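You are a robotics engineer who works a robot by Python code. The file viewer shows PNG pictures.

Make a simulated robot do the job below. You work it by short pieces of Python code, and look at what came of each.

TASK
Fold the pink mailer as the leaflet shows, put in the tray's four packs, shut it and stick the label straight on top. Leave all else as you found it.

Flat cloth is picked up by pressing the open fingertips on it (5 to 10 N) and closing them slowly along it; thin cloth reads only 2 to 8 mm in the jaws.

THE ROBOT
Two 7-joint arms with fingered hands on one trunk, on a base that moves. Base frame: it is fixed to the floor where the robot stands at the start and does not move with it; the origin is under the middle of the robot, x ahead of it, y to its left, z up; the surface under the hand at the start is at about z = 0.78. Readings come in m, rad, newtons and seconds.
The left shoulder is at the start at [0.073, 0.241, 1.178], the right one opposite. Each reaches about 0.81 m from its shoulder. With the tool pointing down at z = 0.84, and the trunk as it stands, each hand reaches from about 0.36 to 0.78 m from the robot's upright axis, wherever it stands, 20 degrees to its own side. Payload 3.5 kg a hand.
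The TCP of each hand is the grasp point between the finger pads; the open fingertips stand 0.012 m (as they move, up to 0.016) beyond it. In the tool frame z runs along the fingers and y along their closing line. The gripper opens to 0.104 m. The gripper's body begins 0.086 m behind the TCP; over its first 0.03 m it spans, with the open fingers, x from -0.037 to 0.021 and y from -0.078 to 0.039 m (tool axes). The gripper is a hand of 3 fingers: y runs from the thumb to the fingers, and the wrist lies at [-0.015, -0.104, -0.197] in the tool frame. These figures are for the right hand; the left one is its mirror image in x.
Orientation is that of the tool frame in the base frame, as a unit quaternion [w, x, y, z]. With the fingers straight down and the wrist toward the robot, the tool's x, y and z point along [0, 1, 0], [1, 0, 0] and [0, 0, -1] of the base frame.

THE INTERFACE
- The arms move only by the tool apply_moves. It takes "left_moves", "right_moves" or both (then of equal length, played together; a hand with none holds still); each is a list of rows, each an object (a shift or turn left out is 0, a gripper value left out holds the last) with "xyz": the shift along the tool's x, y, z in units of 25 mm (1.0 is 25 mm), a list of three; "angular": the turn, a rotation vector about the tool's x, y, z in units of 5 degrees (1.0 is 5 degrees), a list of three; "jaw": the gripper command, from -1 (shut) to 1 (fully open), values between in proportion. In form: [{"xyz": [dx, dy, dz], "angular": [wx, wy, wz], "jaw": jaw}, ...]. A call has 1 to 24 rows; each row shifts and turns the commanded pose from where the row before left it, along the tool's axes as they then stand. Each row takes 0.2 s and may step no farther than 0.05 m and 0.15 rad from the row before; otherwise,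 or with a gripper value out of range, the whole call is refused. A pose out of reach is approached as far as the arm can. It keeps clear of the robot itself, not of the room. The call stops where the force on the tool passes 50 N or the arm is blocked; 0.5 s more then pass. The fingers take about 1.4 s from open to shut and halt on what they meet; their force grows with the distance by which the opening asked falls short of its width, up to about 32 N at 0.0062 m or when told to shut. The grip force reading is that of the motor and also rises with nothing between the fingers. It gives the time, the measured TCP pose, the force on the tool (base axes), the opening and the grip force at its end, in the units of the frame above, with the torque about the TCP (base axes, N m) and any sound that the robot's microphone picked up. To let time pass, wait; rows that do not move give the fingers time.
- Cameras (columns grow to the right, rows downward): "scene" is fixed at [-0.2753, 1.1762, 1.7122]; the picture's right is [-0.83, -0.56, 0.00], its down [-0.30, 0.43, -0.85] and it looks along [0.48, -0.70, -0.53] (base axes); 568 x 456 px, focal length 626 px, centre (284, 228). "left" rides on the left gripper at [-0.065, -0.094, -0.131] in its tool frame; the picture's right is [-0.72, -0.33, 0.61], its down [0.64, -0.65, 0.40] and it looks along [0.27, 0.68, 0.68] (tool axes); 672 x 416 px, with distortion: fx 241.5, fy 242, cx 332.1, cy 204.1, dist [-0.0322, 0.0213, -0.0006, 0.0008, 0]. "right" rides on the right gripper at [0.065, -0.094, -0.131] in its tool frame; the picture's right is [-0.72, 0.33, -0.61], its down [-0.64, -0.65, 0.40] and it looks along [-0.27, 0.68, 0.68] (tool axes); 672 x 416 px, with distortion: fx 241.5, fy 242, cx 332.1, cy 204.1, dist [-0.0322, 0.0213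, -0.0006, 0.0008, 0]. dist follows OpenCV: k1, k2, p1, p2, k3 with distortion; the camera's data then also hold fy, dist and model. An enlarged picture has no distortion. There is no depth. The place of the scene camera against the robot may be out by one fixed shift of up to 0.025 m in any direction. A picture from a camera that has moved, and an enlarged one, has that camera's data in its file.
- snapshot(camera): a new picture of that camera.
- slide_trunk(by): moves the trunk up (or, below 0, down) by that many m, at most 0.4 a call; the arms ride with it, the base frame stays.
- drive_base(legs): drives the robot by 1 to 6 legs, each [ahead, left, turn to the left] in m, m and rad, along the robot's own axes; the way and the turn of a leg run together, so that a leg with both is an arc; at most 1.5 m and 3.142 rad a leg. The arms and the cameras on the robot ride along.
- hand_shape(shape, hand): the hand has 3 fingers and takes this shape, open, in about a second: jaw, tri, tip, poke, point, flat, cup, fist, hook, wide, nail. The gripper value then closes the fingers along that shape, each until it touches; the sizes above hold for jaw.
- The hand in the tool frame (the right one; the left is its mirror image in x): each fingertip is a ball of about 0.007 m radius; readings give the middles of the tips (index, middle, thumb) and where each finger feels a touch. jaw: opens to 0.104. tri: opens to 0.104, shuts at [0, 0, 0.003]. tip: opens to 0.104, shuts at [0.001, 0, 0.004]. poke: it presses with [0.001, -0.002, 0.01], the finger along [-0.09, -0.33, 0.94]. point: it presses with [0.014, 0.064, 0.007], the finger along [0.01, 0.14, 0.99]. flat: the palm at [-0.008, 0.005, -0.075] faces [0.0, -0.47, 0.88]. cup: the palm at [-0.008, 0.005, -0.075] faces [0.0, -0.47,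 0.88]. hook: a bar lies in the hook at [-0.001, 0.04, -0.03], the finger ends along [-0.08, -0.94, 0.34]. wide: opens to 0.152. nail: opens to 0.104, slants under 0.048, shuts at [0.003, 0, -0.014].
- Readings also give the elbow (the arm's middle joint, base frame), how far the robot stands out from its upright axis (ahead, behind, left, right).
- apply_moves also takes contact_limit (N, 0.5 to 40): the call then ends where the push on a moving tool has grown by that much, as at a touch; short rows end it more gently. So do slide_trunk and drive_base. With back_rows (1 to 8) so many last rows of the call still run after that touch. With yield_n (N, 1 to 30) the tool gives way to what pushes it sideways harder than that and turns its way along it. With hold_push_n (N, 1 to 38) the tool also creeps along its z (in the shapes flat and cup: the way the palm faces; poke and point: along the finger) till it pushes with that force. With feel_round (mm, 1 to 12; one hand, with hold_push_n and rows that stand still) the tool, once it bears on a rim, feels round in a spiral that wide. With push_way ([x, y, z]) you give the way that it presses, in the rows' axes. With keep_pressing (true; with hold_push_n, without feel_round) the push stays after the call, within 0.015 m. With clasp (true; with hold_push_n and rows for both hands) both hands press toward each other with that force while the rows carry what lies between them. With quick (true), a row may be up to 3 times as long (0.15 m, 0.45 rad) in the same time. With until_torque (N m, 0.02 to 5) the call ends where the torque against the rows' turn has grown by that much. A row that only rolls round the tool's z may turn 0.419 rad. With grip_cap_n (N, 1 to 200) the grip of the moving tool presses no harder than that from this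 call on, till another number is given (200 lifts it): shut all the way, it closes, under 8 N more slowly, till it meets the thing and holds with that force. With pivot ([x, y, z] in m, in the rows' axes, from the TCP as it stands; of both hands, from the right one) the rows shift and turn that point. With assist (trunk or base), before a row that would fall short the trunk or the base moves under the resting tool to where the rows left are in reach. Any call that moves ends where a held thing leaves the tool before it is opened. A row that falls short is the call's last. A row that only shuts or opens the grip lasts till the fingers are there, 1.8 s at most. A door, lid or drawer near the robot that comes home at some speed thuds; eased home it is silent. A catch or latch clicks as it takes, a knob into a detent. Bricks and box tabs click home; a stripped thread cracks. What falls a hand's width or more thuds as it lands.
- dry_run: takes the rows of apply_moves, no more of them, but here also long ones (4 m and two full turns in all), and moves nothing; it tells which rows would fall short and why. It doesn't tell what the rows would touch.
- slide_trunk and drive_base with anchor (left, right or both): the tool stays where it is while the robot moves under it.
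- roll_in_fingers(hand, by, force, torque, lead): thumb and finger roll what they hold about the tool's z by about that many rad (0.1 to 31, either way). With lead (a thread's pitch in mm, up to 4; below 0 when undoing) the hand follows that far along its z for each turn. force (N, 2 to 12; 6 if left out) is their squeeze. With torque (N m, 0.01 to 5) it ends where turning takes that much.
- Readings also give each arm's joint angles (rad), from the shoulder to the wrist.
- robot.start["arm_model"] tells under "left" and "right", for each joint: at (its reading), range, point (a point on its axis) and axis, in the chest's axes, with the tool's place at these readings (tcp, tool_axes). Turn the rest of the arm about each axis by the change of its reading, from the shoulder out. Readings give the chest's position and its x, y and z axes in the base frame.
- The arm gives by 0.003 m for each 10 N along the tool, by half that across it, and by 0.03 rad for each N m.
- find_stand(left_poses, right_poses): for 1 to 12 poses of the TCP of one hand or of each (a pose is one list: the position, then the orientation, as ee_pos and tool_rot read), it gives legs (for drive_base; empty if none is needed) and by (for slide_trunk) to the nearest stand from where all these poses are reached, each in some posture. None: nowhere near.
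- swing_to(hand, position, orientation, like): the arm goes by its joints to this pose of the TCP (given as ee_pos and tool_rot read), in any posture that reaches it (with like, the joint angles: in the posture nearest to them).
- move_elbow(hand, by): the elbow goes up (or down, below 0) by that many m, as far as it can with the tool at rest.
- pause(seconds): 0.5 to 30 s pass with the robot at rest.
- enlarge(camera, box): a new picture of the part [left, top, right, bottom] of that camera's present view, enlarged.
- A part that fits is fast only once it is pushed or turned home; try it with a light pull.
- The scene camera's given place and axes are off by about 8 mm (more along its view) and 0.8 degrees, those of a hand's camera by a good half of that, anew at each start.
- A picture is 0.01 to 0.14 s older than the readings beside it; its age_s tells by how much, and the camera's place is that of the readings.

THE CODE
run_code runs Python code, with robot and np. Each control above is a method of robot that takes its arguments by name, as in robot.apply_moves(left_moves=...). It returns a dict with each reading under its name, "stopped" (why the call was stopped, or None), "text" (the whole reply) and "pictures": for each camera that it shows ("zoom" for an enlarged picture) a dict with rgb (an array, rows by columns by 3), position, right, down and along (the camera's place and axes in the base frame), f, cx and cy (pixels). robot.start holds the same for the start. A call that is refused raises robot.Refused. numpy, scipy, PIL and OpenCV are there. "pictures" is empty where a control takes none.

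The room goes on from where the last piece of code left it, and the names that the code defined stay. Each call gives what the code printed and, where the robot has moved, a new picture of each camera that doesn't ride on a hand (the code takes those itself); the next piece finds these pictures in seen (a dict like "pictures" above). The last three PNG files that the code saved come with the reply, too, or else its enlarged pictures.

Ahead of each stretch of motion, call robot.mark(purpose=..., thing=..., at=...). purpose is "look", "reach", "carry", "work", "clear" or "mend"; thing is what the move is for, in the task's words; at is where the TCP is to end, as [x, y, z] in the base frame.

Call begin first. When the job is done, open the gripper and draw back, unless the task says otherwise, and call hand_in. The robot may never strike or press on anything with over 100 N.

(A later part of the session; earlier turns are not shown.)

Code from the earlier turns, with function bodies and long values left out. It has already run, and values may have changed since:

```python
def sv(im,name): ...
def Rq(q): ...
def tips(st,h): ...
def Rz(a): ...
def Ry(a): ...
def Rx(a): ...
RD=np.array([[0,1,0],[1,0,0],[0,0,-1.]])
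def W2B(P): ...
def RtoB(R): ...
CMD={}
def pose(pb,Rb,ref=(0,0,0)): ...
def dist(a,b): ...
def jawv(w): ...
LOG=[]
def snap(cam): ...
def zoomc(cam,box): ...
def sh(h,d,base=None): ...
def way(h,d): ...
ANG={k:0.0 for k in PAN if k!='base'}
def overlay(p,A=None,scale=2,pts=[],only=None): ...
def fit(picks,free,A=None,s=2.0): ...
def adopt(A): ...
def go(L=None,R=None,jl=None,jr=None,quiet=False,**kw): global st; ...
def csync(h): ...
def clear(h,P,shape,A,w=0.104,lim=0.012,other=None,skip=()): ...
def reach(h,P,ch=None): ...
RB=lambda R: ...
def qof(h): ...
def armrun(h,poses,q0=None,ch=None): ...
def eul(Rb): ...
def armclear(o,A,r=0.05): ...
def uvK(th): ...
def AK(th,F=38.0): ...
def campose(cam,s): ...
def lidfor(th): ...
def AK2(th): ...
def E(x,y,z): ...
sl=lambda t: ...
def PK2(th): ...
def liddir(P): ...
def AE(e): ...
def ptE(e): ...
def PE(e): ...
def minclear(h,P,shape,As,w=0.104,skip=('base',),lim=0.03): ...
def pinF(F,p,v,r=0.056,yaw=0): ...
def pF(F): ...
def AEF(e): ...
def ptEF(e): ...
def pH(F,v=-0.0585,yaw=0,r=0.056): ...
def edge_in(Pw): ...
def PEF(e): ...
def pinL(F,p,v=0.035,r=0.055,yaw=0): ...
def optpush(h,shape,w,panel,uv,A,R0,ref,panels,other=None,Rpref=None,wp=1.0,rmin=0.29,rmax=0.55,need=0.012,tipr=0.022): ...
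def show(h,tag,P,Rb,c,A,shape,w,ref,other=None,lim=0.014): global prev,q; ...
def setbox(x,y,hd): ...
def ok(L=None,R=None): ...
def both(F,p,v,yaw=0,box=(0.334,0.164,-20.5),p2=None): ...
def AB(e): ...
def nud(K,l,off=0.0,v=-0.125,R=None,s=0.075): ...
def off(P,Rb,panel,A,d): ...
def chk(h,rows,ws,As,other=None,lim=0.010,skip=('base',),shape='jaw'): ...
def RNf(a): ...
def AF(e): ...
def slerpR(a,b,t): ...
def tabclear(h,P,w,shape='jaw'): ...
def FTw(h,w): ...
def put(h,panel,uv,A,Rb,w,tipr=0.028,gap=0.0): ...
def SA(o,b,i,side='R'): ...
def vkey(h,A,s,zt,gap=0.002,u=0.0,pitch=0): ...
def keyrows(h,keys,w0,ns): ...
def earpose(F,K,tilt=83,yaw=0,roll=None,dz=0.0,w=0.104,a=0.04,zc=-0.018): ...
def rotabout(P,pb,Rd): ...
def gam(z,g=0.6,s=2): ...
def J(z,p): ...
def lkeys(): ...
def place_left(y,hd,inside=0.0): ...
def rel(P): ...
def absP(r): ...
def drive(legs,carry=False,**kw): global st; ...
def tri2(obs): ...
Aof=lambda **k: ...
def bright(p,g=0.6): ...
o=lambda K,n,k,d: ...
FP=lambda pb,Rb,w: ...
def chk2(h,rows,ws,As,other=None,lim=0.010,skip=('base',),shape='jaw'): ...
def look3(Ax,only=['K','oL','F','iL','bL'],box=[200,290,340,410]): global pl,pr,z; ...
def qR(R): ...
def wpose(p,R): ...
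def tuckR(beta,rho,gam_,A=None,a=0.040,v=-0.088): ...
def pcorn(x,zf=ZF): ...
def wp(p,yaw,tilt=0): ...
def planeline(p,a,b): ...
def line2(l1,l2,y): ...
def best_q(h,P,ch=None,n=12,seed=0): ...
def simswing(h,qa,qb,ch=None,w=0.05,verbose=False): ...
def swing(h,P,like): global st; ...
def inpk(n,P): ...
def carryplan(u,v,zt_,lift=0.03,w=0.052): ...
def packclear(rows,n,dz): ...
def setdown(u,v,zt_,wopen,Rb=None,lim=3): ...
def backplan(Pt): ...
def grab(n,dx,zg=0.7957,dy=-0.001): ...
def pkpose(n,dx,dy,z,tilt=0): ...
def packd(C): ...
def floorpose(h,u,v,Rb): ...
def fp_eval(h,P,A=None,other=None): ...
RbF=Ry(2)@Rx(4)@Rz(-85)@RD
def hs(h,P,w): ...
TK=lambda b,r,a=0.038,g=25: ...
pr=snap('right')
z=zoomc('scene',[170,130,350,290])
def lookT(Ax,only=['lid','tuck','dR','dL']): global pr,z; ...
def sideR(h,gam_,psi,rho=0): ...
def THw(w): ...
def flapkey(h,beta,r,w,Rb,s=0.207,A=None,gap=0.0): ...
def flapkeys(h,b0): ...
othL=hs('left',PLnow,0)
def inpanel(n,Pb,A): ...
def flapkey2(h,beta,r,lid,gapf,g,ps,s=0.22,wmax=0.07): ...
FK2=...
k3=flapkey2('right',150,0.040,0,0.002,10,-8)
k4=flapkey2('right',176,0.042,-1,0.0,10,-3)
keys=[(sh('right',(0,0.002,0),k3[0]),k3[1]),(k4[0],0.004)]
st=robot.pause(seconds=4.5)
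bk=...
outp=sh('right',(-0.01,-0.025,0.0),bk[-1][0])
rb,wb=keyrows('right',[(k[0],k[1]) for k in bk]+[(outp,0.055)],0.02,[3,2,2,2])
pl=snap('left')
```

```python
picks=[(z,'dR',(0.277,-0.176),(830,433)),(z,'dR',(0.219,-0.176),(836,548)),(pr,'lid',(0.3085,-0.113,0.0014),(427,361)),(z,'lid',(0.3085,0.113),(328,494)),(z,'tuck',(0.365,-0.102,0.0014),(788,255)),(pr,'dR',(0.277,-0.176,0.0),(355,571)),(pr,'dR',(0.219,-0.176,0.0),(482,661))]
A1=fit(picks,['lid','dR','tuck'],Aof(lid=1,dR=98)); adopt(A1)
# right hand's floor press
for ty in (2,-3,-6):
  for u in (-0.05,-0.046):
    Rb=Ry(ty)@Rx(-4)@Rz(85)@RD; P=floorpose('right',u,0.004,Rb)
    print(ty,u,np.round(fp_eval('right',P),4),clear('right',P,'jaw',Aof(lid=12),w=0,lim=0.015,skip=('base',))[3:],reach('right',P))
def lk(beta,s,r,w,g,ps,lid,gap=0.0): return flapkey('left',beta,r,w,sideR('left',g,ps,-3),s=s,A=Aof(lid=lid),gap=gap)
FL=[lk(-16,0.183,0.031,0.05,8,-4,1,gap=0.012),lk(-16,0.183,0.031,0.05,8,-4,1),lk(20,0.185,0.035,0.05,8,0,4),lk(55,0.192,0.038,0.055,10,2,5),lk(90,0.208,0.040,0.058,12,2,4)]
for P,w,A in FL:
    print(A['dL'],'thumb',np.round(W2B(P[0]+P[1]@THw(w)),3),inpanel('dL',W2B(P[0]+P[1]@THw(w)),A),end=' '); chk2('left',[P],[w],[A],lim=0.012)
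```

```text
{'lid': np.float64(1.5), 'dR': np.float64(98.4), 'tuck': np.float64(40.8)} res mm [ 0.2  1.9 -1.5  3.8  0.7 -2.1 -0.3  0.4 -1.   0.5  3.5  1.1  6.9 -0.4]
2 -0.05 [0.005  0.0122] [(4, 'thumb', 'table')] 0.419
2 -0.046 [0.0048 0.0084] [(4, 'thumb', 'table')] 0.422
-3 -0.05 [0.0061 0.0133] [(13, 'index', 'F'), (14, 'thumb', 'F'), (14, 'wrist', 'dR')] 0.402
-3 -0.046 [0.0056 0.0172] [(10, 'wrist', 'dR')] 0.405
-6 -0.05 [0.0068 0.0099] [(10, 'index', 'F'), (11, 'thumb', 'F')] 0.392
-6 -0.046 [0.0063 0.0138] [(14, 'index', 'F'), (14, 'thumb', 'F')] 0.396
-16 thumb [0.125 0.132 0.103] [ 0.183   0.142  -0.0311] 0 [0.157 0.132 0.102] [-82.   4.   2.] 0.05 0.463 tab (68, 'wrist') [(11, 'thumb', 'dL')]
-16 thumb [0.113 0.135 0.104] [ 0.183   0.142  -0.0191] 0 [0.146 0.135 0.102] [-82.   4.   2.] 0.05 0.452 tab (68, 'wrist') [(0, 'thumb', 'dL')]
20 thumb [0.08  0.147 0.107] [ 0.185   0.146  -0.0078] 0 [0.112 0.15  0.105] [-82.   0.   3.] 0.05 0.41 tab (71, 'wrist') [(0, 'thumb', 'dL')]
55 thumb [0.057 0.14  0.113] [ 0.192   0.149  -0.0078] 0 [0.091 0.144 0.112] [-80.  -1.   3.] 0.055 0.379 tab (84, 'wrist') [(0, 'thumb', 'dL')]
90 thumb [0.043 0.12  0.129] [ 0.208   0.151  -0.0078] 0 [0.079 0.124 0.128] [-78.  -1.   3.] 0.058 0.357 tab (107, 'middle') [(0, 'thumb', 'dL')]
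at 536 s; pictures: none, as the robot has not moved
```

```python
FL=[lk(-16,0.183,0.032,0.05,8,-14,1,gap=0.012),lk(-16,0.183,0.032,0.05,8,-14,1),lk(20,0.185,0.035,0.05,8,-6,4),lk(55,0.192,0.038,0.055,10,0,5),lk(90,0.208,0.040,0.058,12,2,4)]
csync('left')
RbR=Ry(-5)@Rx(-4)@Rz(85)@RD; PFR=floorpose('right',-0.047,0.0,RbR)
c=CMD['left']
thb=W2B(FL[0][0][0]+FL[0][0][1]@THw(0.05))
kl=[(sh('left',(0,0,0.035)),0),(sh('left',(-0.003,0.008,0.085)),0),(pose((-0.045,0.11,0.115),E(-22,0,-70)),0.0),(pose((-0.01,0.205,0.115),E(-48,0,-45),THw(0.01)),0.02),(pose((0.075,0.215,0.108),E(-72,4,-14),THw(0.04)),0.04),(pose(thb+[0.012,0.05,0.0],RB(FL[0][0][1]),THw(0.05)),0.05),(FL[0][0],0.05)]
rl,wl=keyrows('left',kl,0,[2,2,4,5,6,3,2])
kr=[(sh('right',(-0.005,-0.012,0)),0.04),(pose((0.005,-0.17,0.135),E(60,-2,22)),0.01),(pose((-0.045,-0.11,0.125),E(28,-5,56)),0.0),(pose((-0.05,-0.015,0.10),Ry(-5)@E(0,0,82)),0.0),(sh('right',(-0.003,0,0.04),PFR),0),(sh('right',(0,0,0.006),PFR),0)]
rr,wr=keyrows('right',kr,0.055,[2,5,7,6,2,2]); print(len(rl),len(rr))
for i,(Pl,a,Pr,b) in enumerate(zip(rl,wl,rr,wr)):
    ol=hs('left',Pl,a); orr=hs('right',Pr,b)
    f=lambda L:[x for x in L if x[2]!='table'][:2]
    print(i,np.round(W2B(Pl[0]),3),reach('left',Pl),f(clear('left',Pl,'jaw',ANG,w=a,lim=0.012,other=orr,skip=('base',))),'|',np.round(W2B(Pr[0]),3),reach('right',Pr),f(clear('right',Pr,'jaw',ANG,w=b,lim=0.012,skip=('base',))),round(float((packd(orr[0])-orr[1]).min())*1000))
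for h,r_ in(('left',rl+[k[0] for k in FL[1:]]),('right',rr)):
    o_=armrun(h,r_); print(h,[(round(float(x['m']),2),x['j']+1) for x in o_][::2],np.round(o_[-1]['q'],2),min(armclear(x,ANG) for x in o_),'maxstep',np.round(max(np.abs(a['q']-b['q']).max() for a,b in zip(o_,o_[1:len(rr)])),2))
    print(max(round(dist(a,b)[1],2) for a,b in zip([CMD[h]]+r_,r_[:24])),max(round(dist(a,b)[0],3) for a,b in zip([CMD[h]]+r_,r_[:24])))
print(ok(L=rl,R=rr))
```

```text
24 24
0 [-0.051 -0.008  0.02 ] 0.393 [] | [ 0.072 -0.164  0.144] 0.453 [] 130
1 [-0.051 -0.008  0.037] 0.388 [] | [ 0.069 -0.17   0.144] 0.453 [] 133
2 [-0.052 -0.004  0.062] 0.38 [] | [ 0.056 -0.17   0.142] 0.446 [] 131
3 [-0.054 -0.     0.087] 0.373 [] | [ 0.043 -0.17   0.14 ] 0.439 [] 129
4 [-0.052  0.027  0.094] 0.343 [] | [ 0.031 -0.17   0.138] 0.432 [] 127
5 [-0.049  0.055  0.101] 0.318 [] | [ 0.018 -0.17   0.137] 0.425 [] 126
6 [-0.047  0.082  0.108] 0.299 [] | [ 0.005 -0.17   0.135] 0.418 [] 124
7 [-0.045  0.11   0.115] 0.287 [] | [-0.002 -0.161  0.134] 0.412 [] 118
8 [-0.036  0.128  0.117] 0.292 [] | [-0.009 -0.153  0.132] 0.404 [] 111
9 [-0.027  0.146  0.118] 0.299 [] | [-0.016 -0.144  0.131] 0.396 [] 105
10 [-0.019  0.165  0.12 ] 0.307 [] | [-0.024 -0.136  0.129] 0.387 [] 99
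11 [-0.01   0.183  0.122] 0.317 [] | [-0.031 -0.127  0.128] 0.377 [] 93
12 [-0.001  0.201  0.124] 0.326 [] | [-0.038 -0.119  0.126] 0.366 [] 89
13 [0.016 0.203 0.122] 0.345 [] | [-0.045 -0.11   0.125] 0.354 [] 85
14 [0.033 0.205 0.121] 0.362 [] | [-0.046 -0.094  0.121] 0.354 [] 76
15 [0.051 0.207 0.119] 0.379 [] | [-0.047 -0.078  0.117] 0.354 [] 70
16 [0.068 0.209 0.118] 0.395 [] | [-0.048 -0.063  0.112] 0.356 [] 66
17 [0.085 0.212 0.116] 0.41 [] | [-0.048 -0.047  0.108] 0.359 [] 62
18 [0.102 0.214 0.115] 0.424 [] | [-0.049 -0.031  0.104] 0.364 [] 59
19 [0.123 0.202 0.11 ] 0.452 [] | [-0.05  -0.015  0.1  ] 0.37 [] 55
20 [0.143 0.19  0.106] 0.48 [] | [-0.05  -0.008  0.077] 0.377 [] 34
21 [0.164 0.179 0.102] 0.509 [] | [-0.05  -0.     0.055] 0.385 [] 18
22 [0.158 0.154 0.102] 0.5 [] | [-0.049 -0.     0.038] 0.39 [] 12
23 [0.152 0.129 0.102] 0.492 [(11, 'thumb', 'dL')] | [-0.047 -0.     0.021] 0.395 [] 10
left [(0.65, 4), (0.59, 4), (0.43, 4), (0.25, 4), (0.22, 4), (0.28, 4), (0.0, 5), (0.0, 5), (0.0, 5), (0.0, 5), (0.09, 5), (0.12, 5), (0.13, 5), (0.09, 5)] [ 0.91  1.12 -1.13  2.03  2.86  0.17 -0.25] (0.038, 'tuck') maxstep 0.66
0.13 0.029
right [(0.83, 5), (0.79, 5), (0.76, 5), (0.73, 5), (0.71, 4), (0.62, 4), (0.53, 4), (0.48, 4), (0.49, 4), (0.52, 4), (0.58, 4), (0.64, 4)] [ 1.17  0.45 -1.17  1.85  1.23 -1.23 -0.48] (0.036, 'dR') maxstep 0.13
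0.12 0.024
every row is in reach
at 536 s; pictures: scene
```

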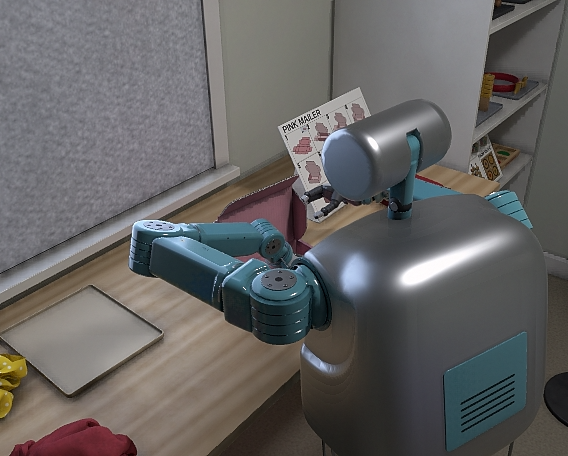

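```python
FL=[lk(-16,0.183,0.033,0.05,35,-24,1,gap=0.012),lk(-16,0.183,0.033,0.05,35,-24,1),lk(20,0.185,0.035,0.05,35,-14,4),lk(55,0.192,0.038,0.055,35,-8,5),lk(90,0.208,0.040,0.058,34,-6,4),lk(122,0.216,0.039,0.046,32,-8,2),lk(150,0.22,0.038,0.026,30,-8,0),lk(175,0.22,0.038,0.006,28,-5,0)]
thb=W2B(FL[0][0][0]+FL[0][0][1]@THw(0.05)); RbS=RB(FL[0][0][1]); print(eul(RbS))
kl=[(sh('left',(0,0,0.035)),0),(sh('left',(-0.003,0.008,0.085)),0),(pose((-0.04,0.11,0.112),slerpR(RbF,RbS,0.25)),0.0),(pose((-0.005,0.205,0.112),slerpR(RbF,RbS,0.55),THw(0.01)),0.02),(pose((0.075,0.215,0.108),slerpR(RbF,RbS,0.85),THw(0.04)),0.04),(pose(thb+[0.014,0.05,0.004],RbS,THw(0.05)),0.05),(FL[0][0],0.05)]
rl,wl=keyrows('left',kl,0,[2,2,4,5,6,3,2])
for i,(Pl,a,Pr,b) in enumerate(zip(rl,wl,rr,wr)):
    x=[x for x in clear('left',Pl,'jaw',ANG,w=a,lim=0.012,other=hs('right',Pr,b),skip=('base',)) if x[2]!='table'][:3]
    if x: print(i,x)
for P,w,A in FL:
    print(A['dL'],inpanel('dL',W2B(P[0]+P[1]@THw(w)),A),end=' '); chk2('left',[P],[w],[A],lim=0.012,other=hs('right',PFR,0))
sav=CMD['left']; CMD['left']=rl[-1]; rs,ws_=keyrows('left',[(k[0],k[1]) for k in FL[1:]],0.05,[1,3,3,3,3,3,3]); CMD['left']=sav
o_=armrun('left',rl+rs); print(np.round([x['q'] for x in o_],2)[::3]); print(min(round(float(x['m']),2) for x in o_),min(armclear(x,ANG) for x in o_)); print(ok(L=rl,R=rr))
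```

```text
[-52.  21. -12.]
15 [(7, 'index', 'dL')]
16 [(3, 'index', 'dL')]
17 [(9, 'index', 'dL')]
-16 [ 0.183   0.144  -0.0243] 0 [0.149 0.124 0.103] [-52.  21. -12.] 0.05 0.487 tab (83, 'middle') [(12, 'thumb', 'dL')]
-16 [ 0.183   0.144  -0.0123] 0 [0.138 0.128 0.104] [-52.  21. -12.] 0.05 0.476 tab (84, 'middle') [(0, 'thumb', 'dL')]
20 [ 0.185   0.146  -0.0078] 0 [0.112 0.141 0.106] [-54.  13.  -6.] 0.05 0.418 tab (87, 'middle') [(0, 'thumb', 'dL')]
55 [ 0.192   0.149  -0.0078] 0 [0.092 0.137 0.113] [-55.   8.  -2.] 0.055 0.378 tab (92, 'middle') [(0, 'thumb', 'dL')]
90 [ 0.208   0.151  -0.0078] 0 [0.079 0.118 0.129] [-56.   7.  -1.] 0.058 0.356 tab (108, 'middle') [(0, 'thumb', 'dL')]
122 [ 0.216   0.15   -0.0078] 0 [0.078 0.096 0.138] [-58.   8.  -2.] 0.046 0.36 tab (118, 'middle') [(0, 'thumb', 'dL')]
150 [ 0.22    0.149  -0.0078] 0 [0.081 0.082 0.143] [-60.   8.  -1.] 0.026 0.365 tab (124, 'middle') [(0, 'thumb', 'dL'), (4, 'index', 'lid'), (6, 'middle', 'lid')]
175 [ 0.22    0.149  -0.0078] 0 [0.086 0.076 0.143] [-62.   6.   0.] 0.006 0.363 tab (124, 'middle') [(0, 'index', 'lid'), (0, 'middle', 'lid'), (0, 'thumb', 'dL'), (3, 'index', 'dL')]
[[ 1.77  0.41 -1.91  1.86  1.34 -0.68  0.25]
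 [ 1.9   0.47 -1.83  1.95  1.49 -0.77  0.23]
 [ 1.88  0.84 -1.81  2.09  1.65 -0.72  0.15]
 [ 1.82  1.09 -1.77  2.06  1.89 -0.71 -0.02]
 [ 1.73  1.24 -1.72  1.95  2.15 -0.73 -0.18]
 [ 1.67  1.18 -1.68  1.75  2.32 -0.72 -0.21]
 [ 1.6   1.1  -1.64  1.54  2.47 -0.72 -0.21]
 [ 1.56  0.91 -1.61  1.26  2.58 -0.72 -0.14]
 [ 1.6   0.9  -1.68  1.43  2.51 -0.54 -0.02]
 [ 1.78  1.04 -1.96  1.74  2.39 -0.21  0.25]
 [ 2.1   1.   -2.38  1.93  2.44  0.08  0.36]
 [ 2.24  0.91 -2.52  2.03  2.56  0.22  0.36]
 [ 2.19  0.89 -2.44  2.01  2.55  0.2   0.39]
 [ 2.15  0.87 -2.39  1.99  2.55  0.21  0.41]
 [ 2.13  0.84 -2.39  2.    2.58  0.3   0.42]]
0.05 (0.038, 'tuck')
every row is in reach
at 536 s; pictures: scene
```

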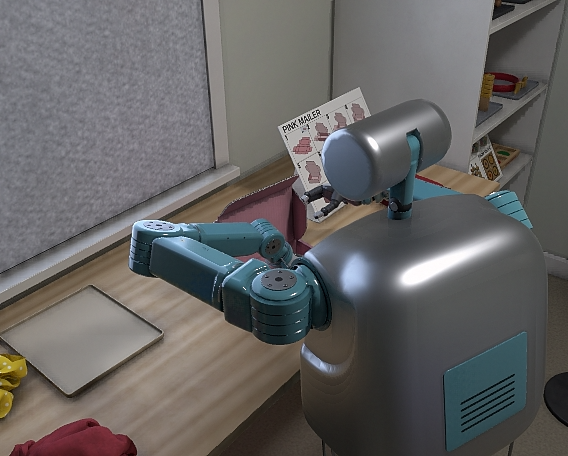

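```python
kl=[(sh('left',(0,0,0.035)),0),(sh('left',(-0.003,0.008,0.085)),0),(pose((-0.04,0.11,0.112),slerpR(RbF,RbS,0.25)),0.0),(pose((-0.005,0.212,0.112),slerpR(RbF,RbS,0.55),THw(0.01)),0.015),(pose((0.072,0.232,0.108),slerpR(RbF,RbS,0.85),THw(0.03)),0.03),(pose(thb+[0.014,0.062,0.004],RbS,THw(0.05)),0.05),(FL[0][0],0.05)]
rl,wl=keyrows('left',kl,0,[2,2,4,5,5,3,3])
bad=[(i,x) for i,(Pl,a,Pr,b) in enumerate(zip(rl,wl,rr,wr)) for x in clear('left',Pl,'jaw',ANG,w=a,lim=0.009,other=None,skip=('base',)) if x[2]!='table']; print(bad,max(round(dist(a,b)[1],2) for a,b in zip([CMD['left']]+rl,rl)))
if not bad:
    robot.mark(purpose="reach",thing="left dust flap of the mailer's lid",at=rl[-1][0].tolist())
    go(L=rl,R=rr,jl=[jawv(w) for w in wl],jr=[jawv(w) for w in wr],grip_cap_n=12); print(qof('left'),qof('right'))
    if not st['stopped'] and 'out of reach' not in st['text']:
        go(R=[sh('right',(0,0,-0.004))]+[sh('right',(0,0,-0.005))]*3,hold_push_n=22,keep_pressing=True,push_way=way('right',(0,0,-1)))
    def lookL(Ax,only=['lid','tuck','dR','dL','oL']):
        global pr,pl,z
        pl=snap('left'); sv(overlay(bright(pl),Ax,only=only),'a.png')
        pr=snap('right'); sv(overlay(bright(pr),Ax,only=only),'b.png')
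        z=zoomc('scene',[170,150,350,310]); sv(overlay(bright(z),Ax,only=only),'c.png')
    lookL(ANG)
```

```text
[] 0.09
t 541.6 stopped: None
left tcp [0.1493 0.1238 0.1037] err [ 0.1 -0.4  0.5] 0.1 F [-0.1 -0.7  0.3] w 0.0488 gf 0.1 elb [-0.1   0.47  0.27]
   tips [[175.7, 104.8, 103.8], [178.7, 114.3, 90.9], [118.6, 135.3, 104.1]]
right tcp [-0.0466 -0.001   0.0215] err [ 0.4 -1.   0.7] 0.14 F [-0.3  0.7  0.5] w 0.0 gf 12.0 elb [-0.22 -0.32  0.18]
   tips [[-52.9, 0.3, 18.2], [-35.6, -0.1, 19.6], [-45.0, -7.1, 19.5]]
   >> left joints allow a turn about the tool's z of: [1.047, -1.92]
   >> right joints allow a turn about the tool's z of: [1.745, -2.793]
[ 1.508  0.867 -1.539  1.374  2.391 -0.602  0.047] [ 1.171  0.45  -1.176  1.855  1.234 -1.232 -0.473]
t 543.4 stopped: None
right tcp [-0.0473  0.0013  0.0147] err [-0.3  1.3 -1.1] 0.31 F [-1.3 -1.1 22.1] w 0.0 gf 12.0 elb [-0.22 -0.31  0.17]
   tips [[-53.5, 2.7, 11.4], [-36.3, 2.1, 12.8], [-45.6, -5.8, 11.3]]
   >> left_mean force: [0.01, -0.09, 0.01]
   >> right_mean force: [-2.95, -1.7, 23.76]
   >> right_still pressing with: 22
   >> right_touch: [[0.0089, 0.0011, 0.0093], -, [0.0006, -0.0078, 0.0095]]
   >> right joints allow a turn about the tool's z of: [2.094, -2.793]
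at 543 s; pictures: scene, a.png, b.png, c.png
```

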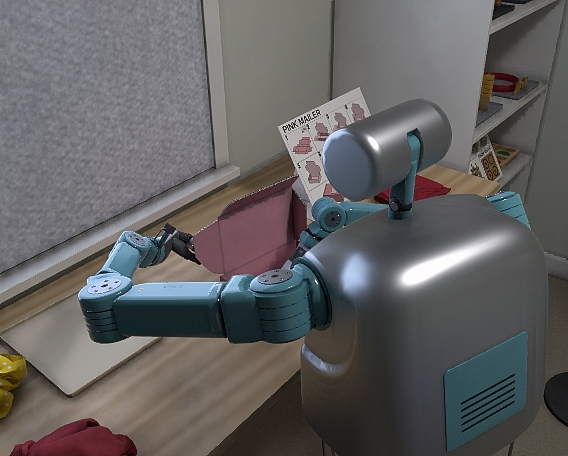

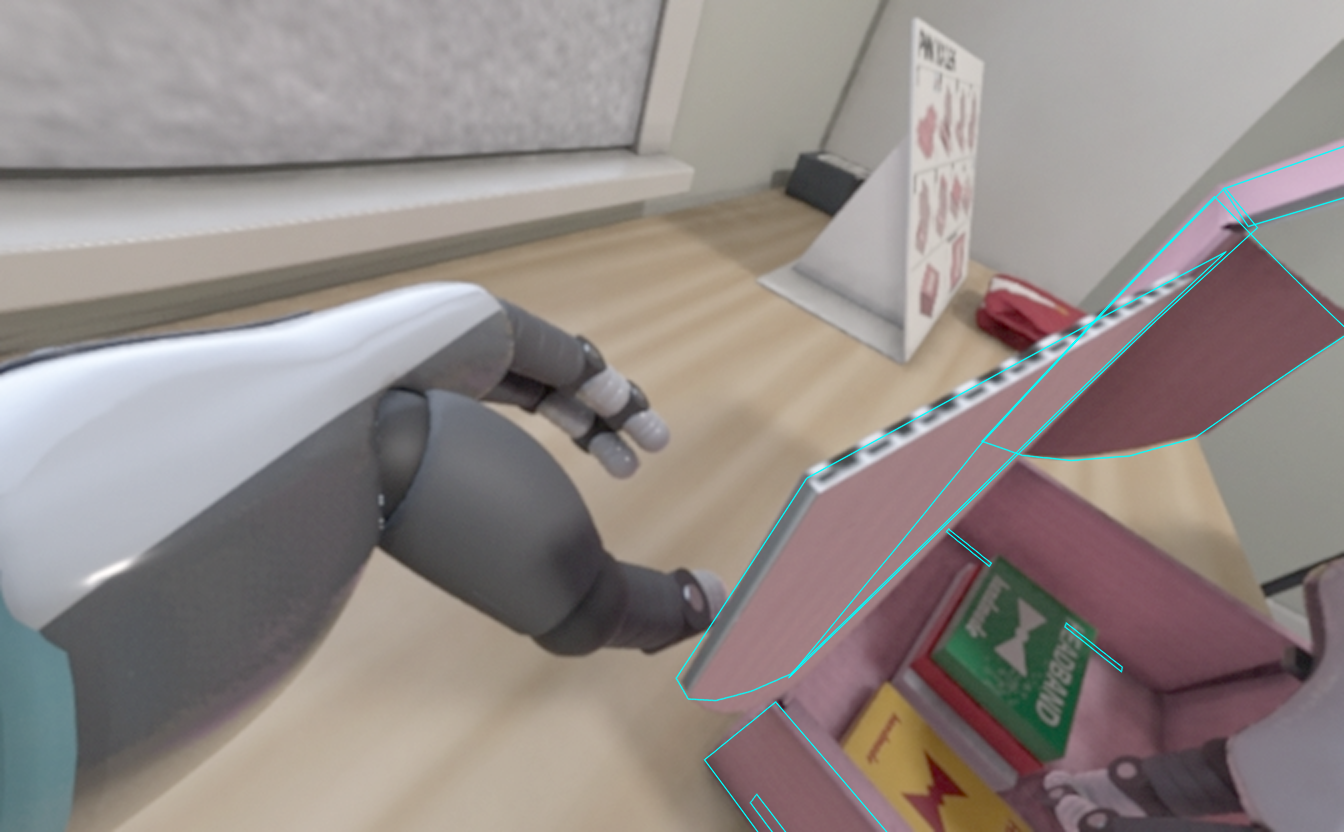

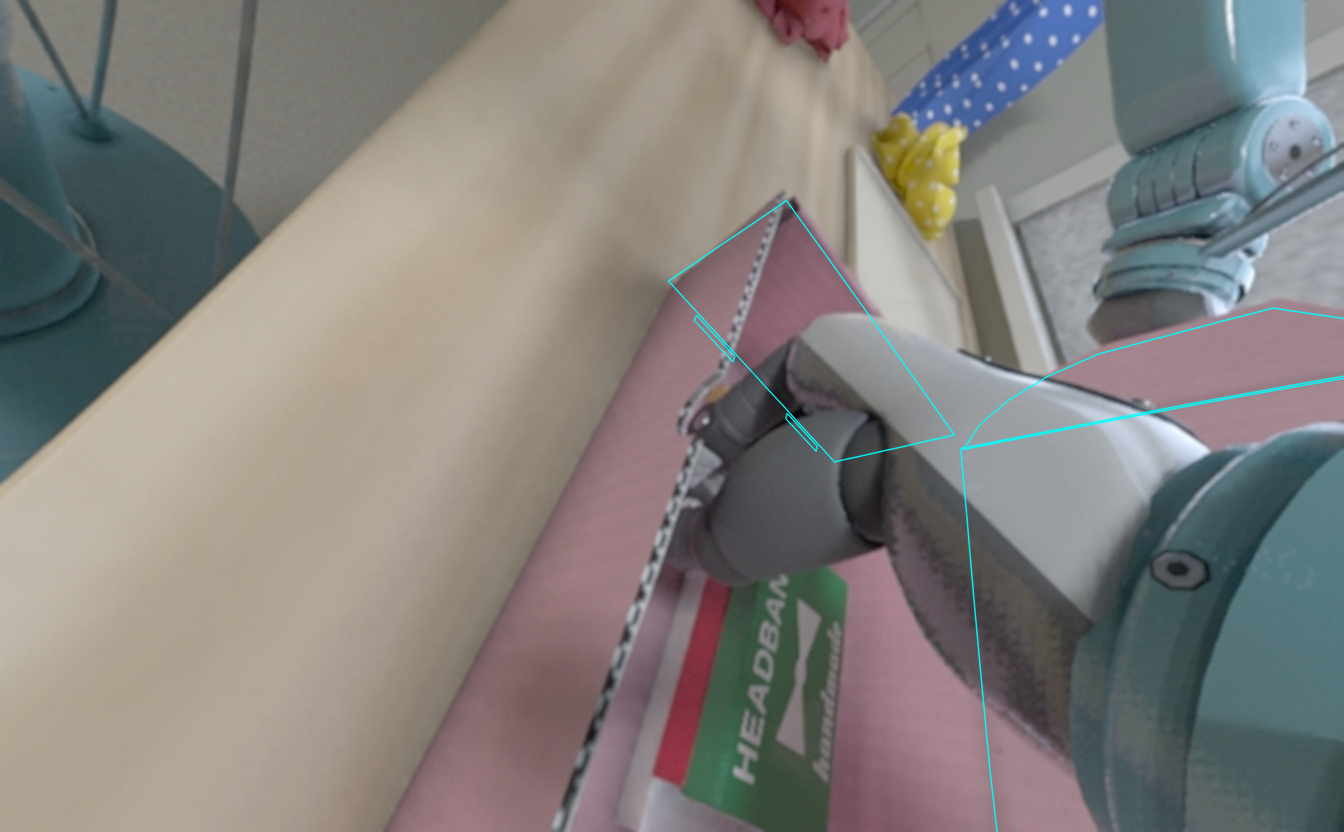

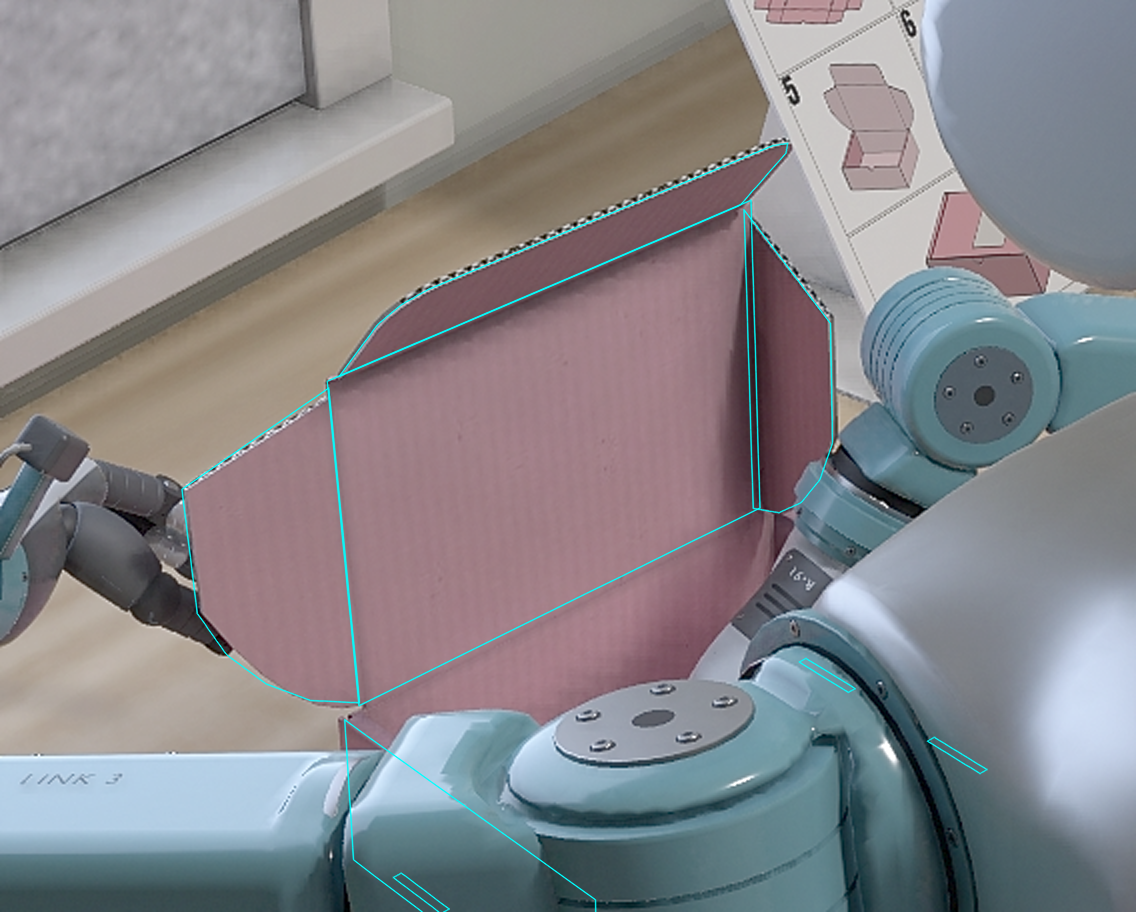

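```python
ZP2=zoomc('left',[380,60,460,120]); sv(gam(ZP2),'d.png')
rs,ws_=keyrows('left',[(k[0],k[1]) for k in FL[1:4]],0.05,[1,4,3])
robot.mark(purpose="work",thing="left dust flap of the mailer's lid",at=FL[-1][0][0].tolist())
go(L=rs,jl=[jawv(w) for w in ws_],grip_cap_n=20); print(qof('left'))
pl=snap('left'); sv(overlay(bright(pl),FL[3][2],only=['lid','tuck','dR','dL','oL']),'a.png')
z=zoomc('scene',[170,150,350,310]); sv(overlay(bright(z),FL[3][2],only=['lid','tuck','dR','dL','oL']),'c.png')
```

```text
t 545.5 stopped: None
left tcp [0.0914 0.139  0.1144] err [-0.2  1.5  1.9] 0.42 F [ 6.6  1.8 -0.4] w 0.0517 gf 0.1 elb [-0.12  0.5   0.39]
   tips [[124.3, 127.5, 115.4], [124.8, 137.2, 101.6], [60.4, 140.4, 113.8]]
   >> left_touch: [-, -, [-0.0046, -0.0331, 0.0118]]
   >> right_still pressing with: 22
   >> right_touch: [[0.0072, -0.0006, 0.0086], -, [-0.0008, -0.0048, 0.007]]
   >> left joints allow a turn about the tool's z of: [0.0, 0.0]
[ 2.197  0.948 -2.512  1.936  2.019  0.141  0.834]
at 546 s; pictures: scene, d.png, a.png, c.png
```

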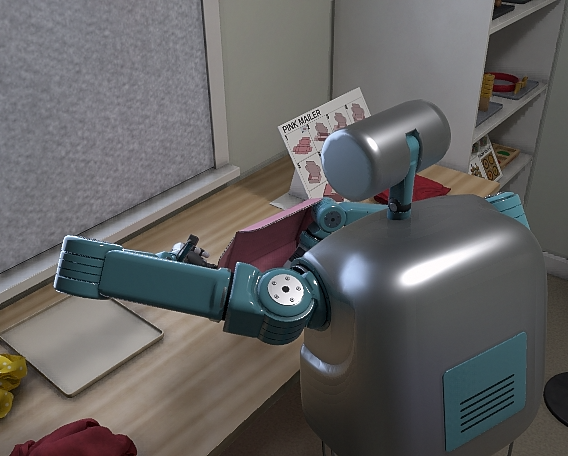

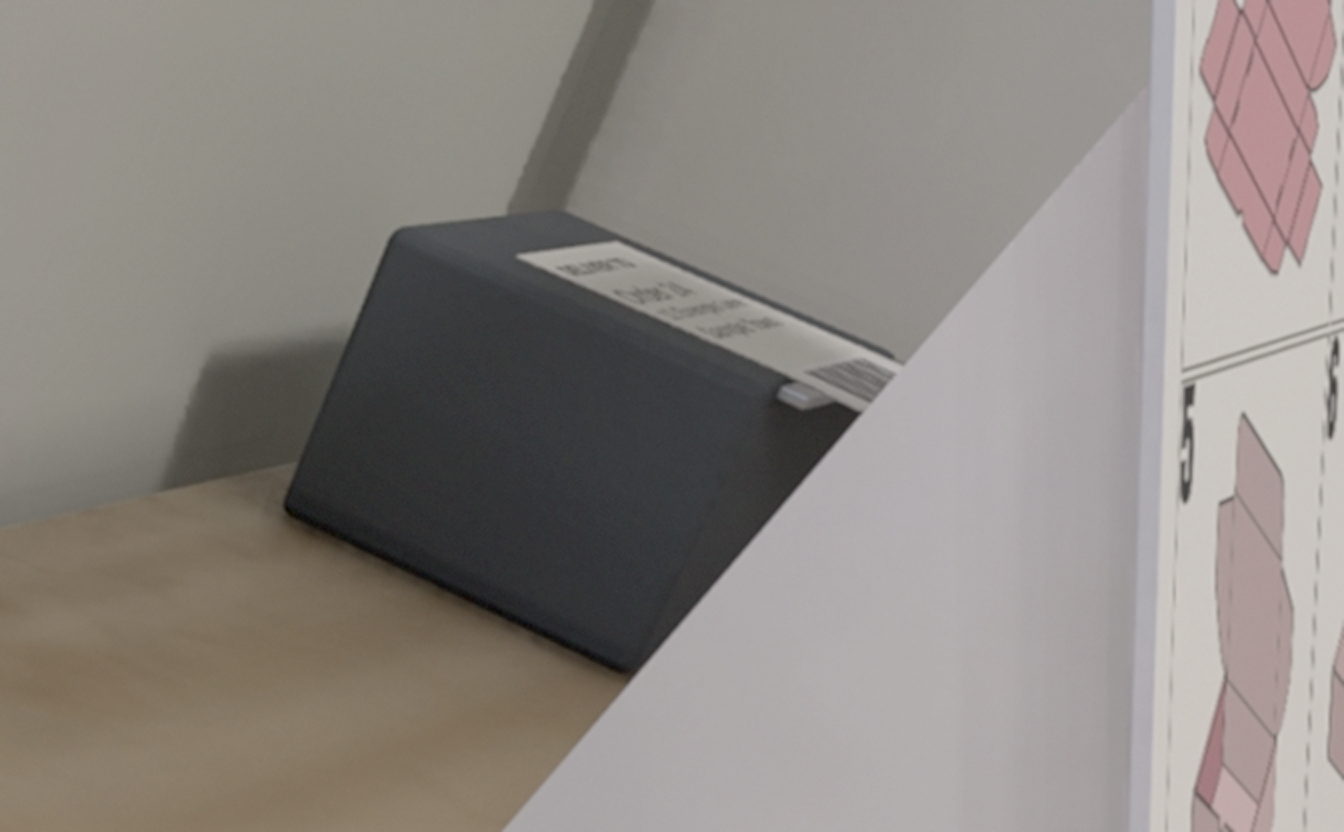

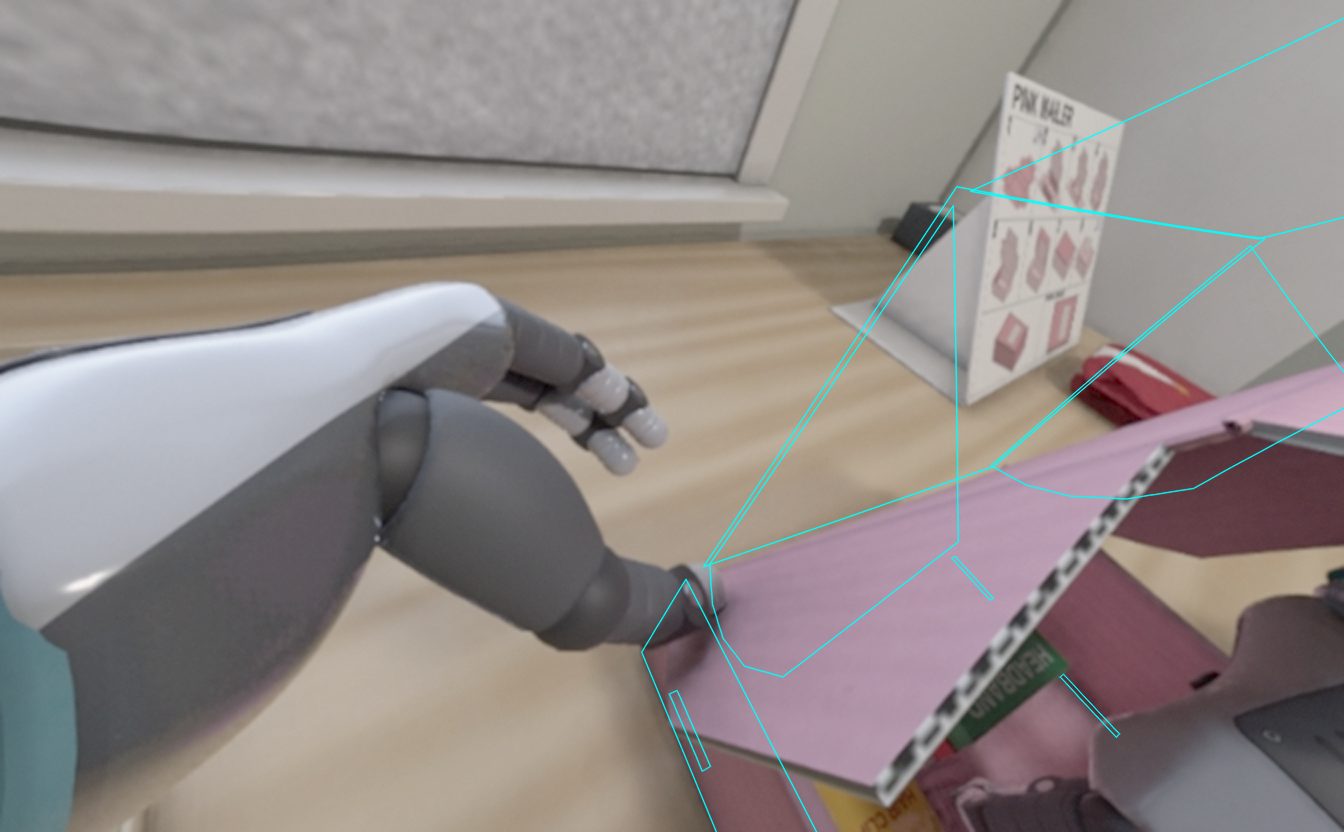

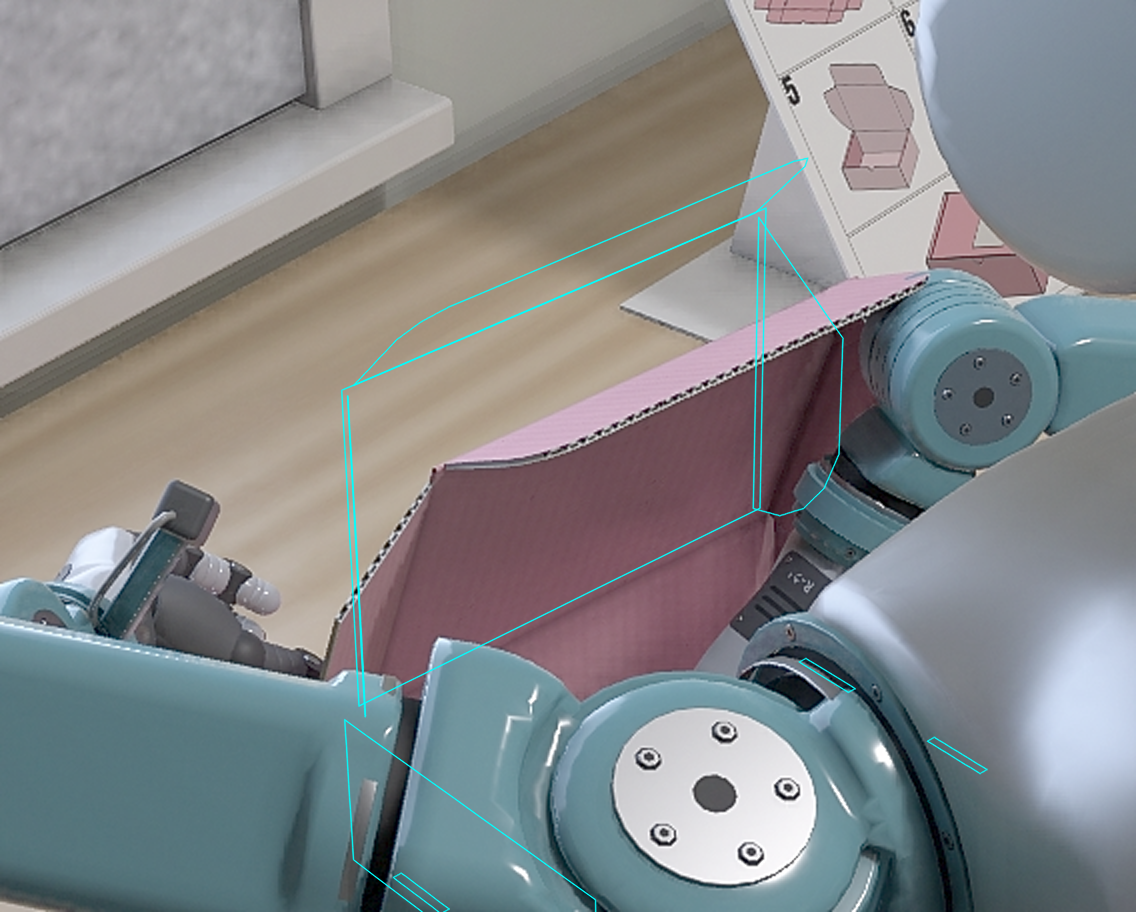

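```python
pr=snap('right'); sv(gam(pr),'b.png')
picks=[(pl,'dL',(0.277,0.176,0.0014),(884,800)),(pl,'dL',(0.219,0.176,0.0014),(672,730)),(pl,'lid',(0.3085,0.113,0.0014),(1237,428)),(z,'lid',(0.3085,0.113,0.0014),(436,469)),(z,'dL',(0.277,0.176,0.0014),(335,625)),(z,'tuck',(0.365,-0.102,0.0014),(928,278)),(pl,'dR',(0.219,-0.176),(1203,556))]
A1=fit(picks,['lid','dL','tuck','dR'],Aof(lid=25,dL=25))
sv(overlay(bright(pl),A1,only=['lid','tuck','dR','dL','oL']),'a.png'); sv(overlay(bright(z),A1,only=['lid','tuck','dR','dL','oL']),'c.png')
print(inpanel('dL',W2B(tips(st,'left'))[2],A1))
PRnow=(np.array(st['right_ee_pos']),Rq(st['right_tool_rot'])); othR=hs('right',PRnow,0)
print(clear('right',PRnow,'jaw',A1,w=0,lim=0.02,skip=('base','F'))[:7], np.round(RtoB(np.array(st['right_ft_force'])),1),st['right_moment'])
```

```text
{'lid': np.float64(27.1), 'dL': np.float64(26.6), 'tuck': np.float64(39.7), 'dR': np.float64(86.3)} res mm [ -2.3  -0.1   0.5  -1.   -6.5   1.2  -1.6   2.    3.    2.8  -1.8   0.3 -11.1  -3.3]
[ 0.1981  0.14   -0.0065]
[(-16, 'wrist', 'tuck'), (3, 'index', 'table'), (5, 'middle', 'table'), (5, 'thumb', 'table'), (15, 'wrist', 'dR')] [-4.2  1.6 21.9] [-0.03, 0.15, -0.01]
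at 546 s; pictures: b.png, a.png, c.png
```

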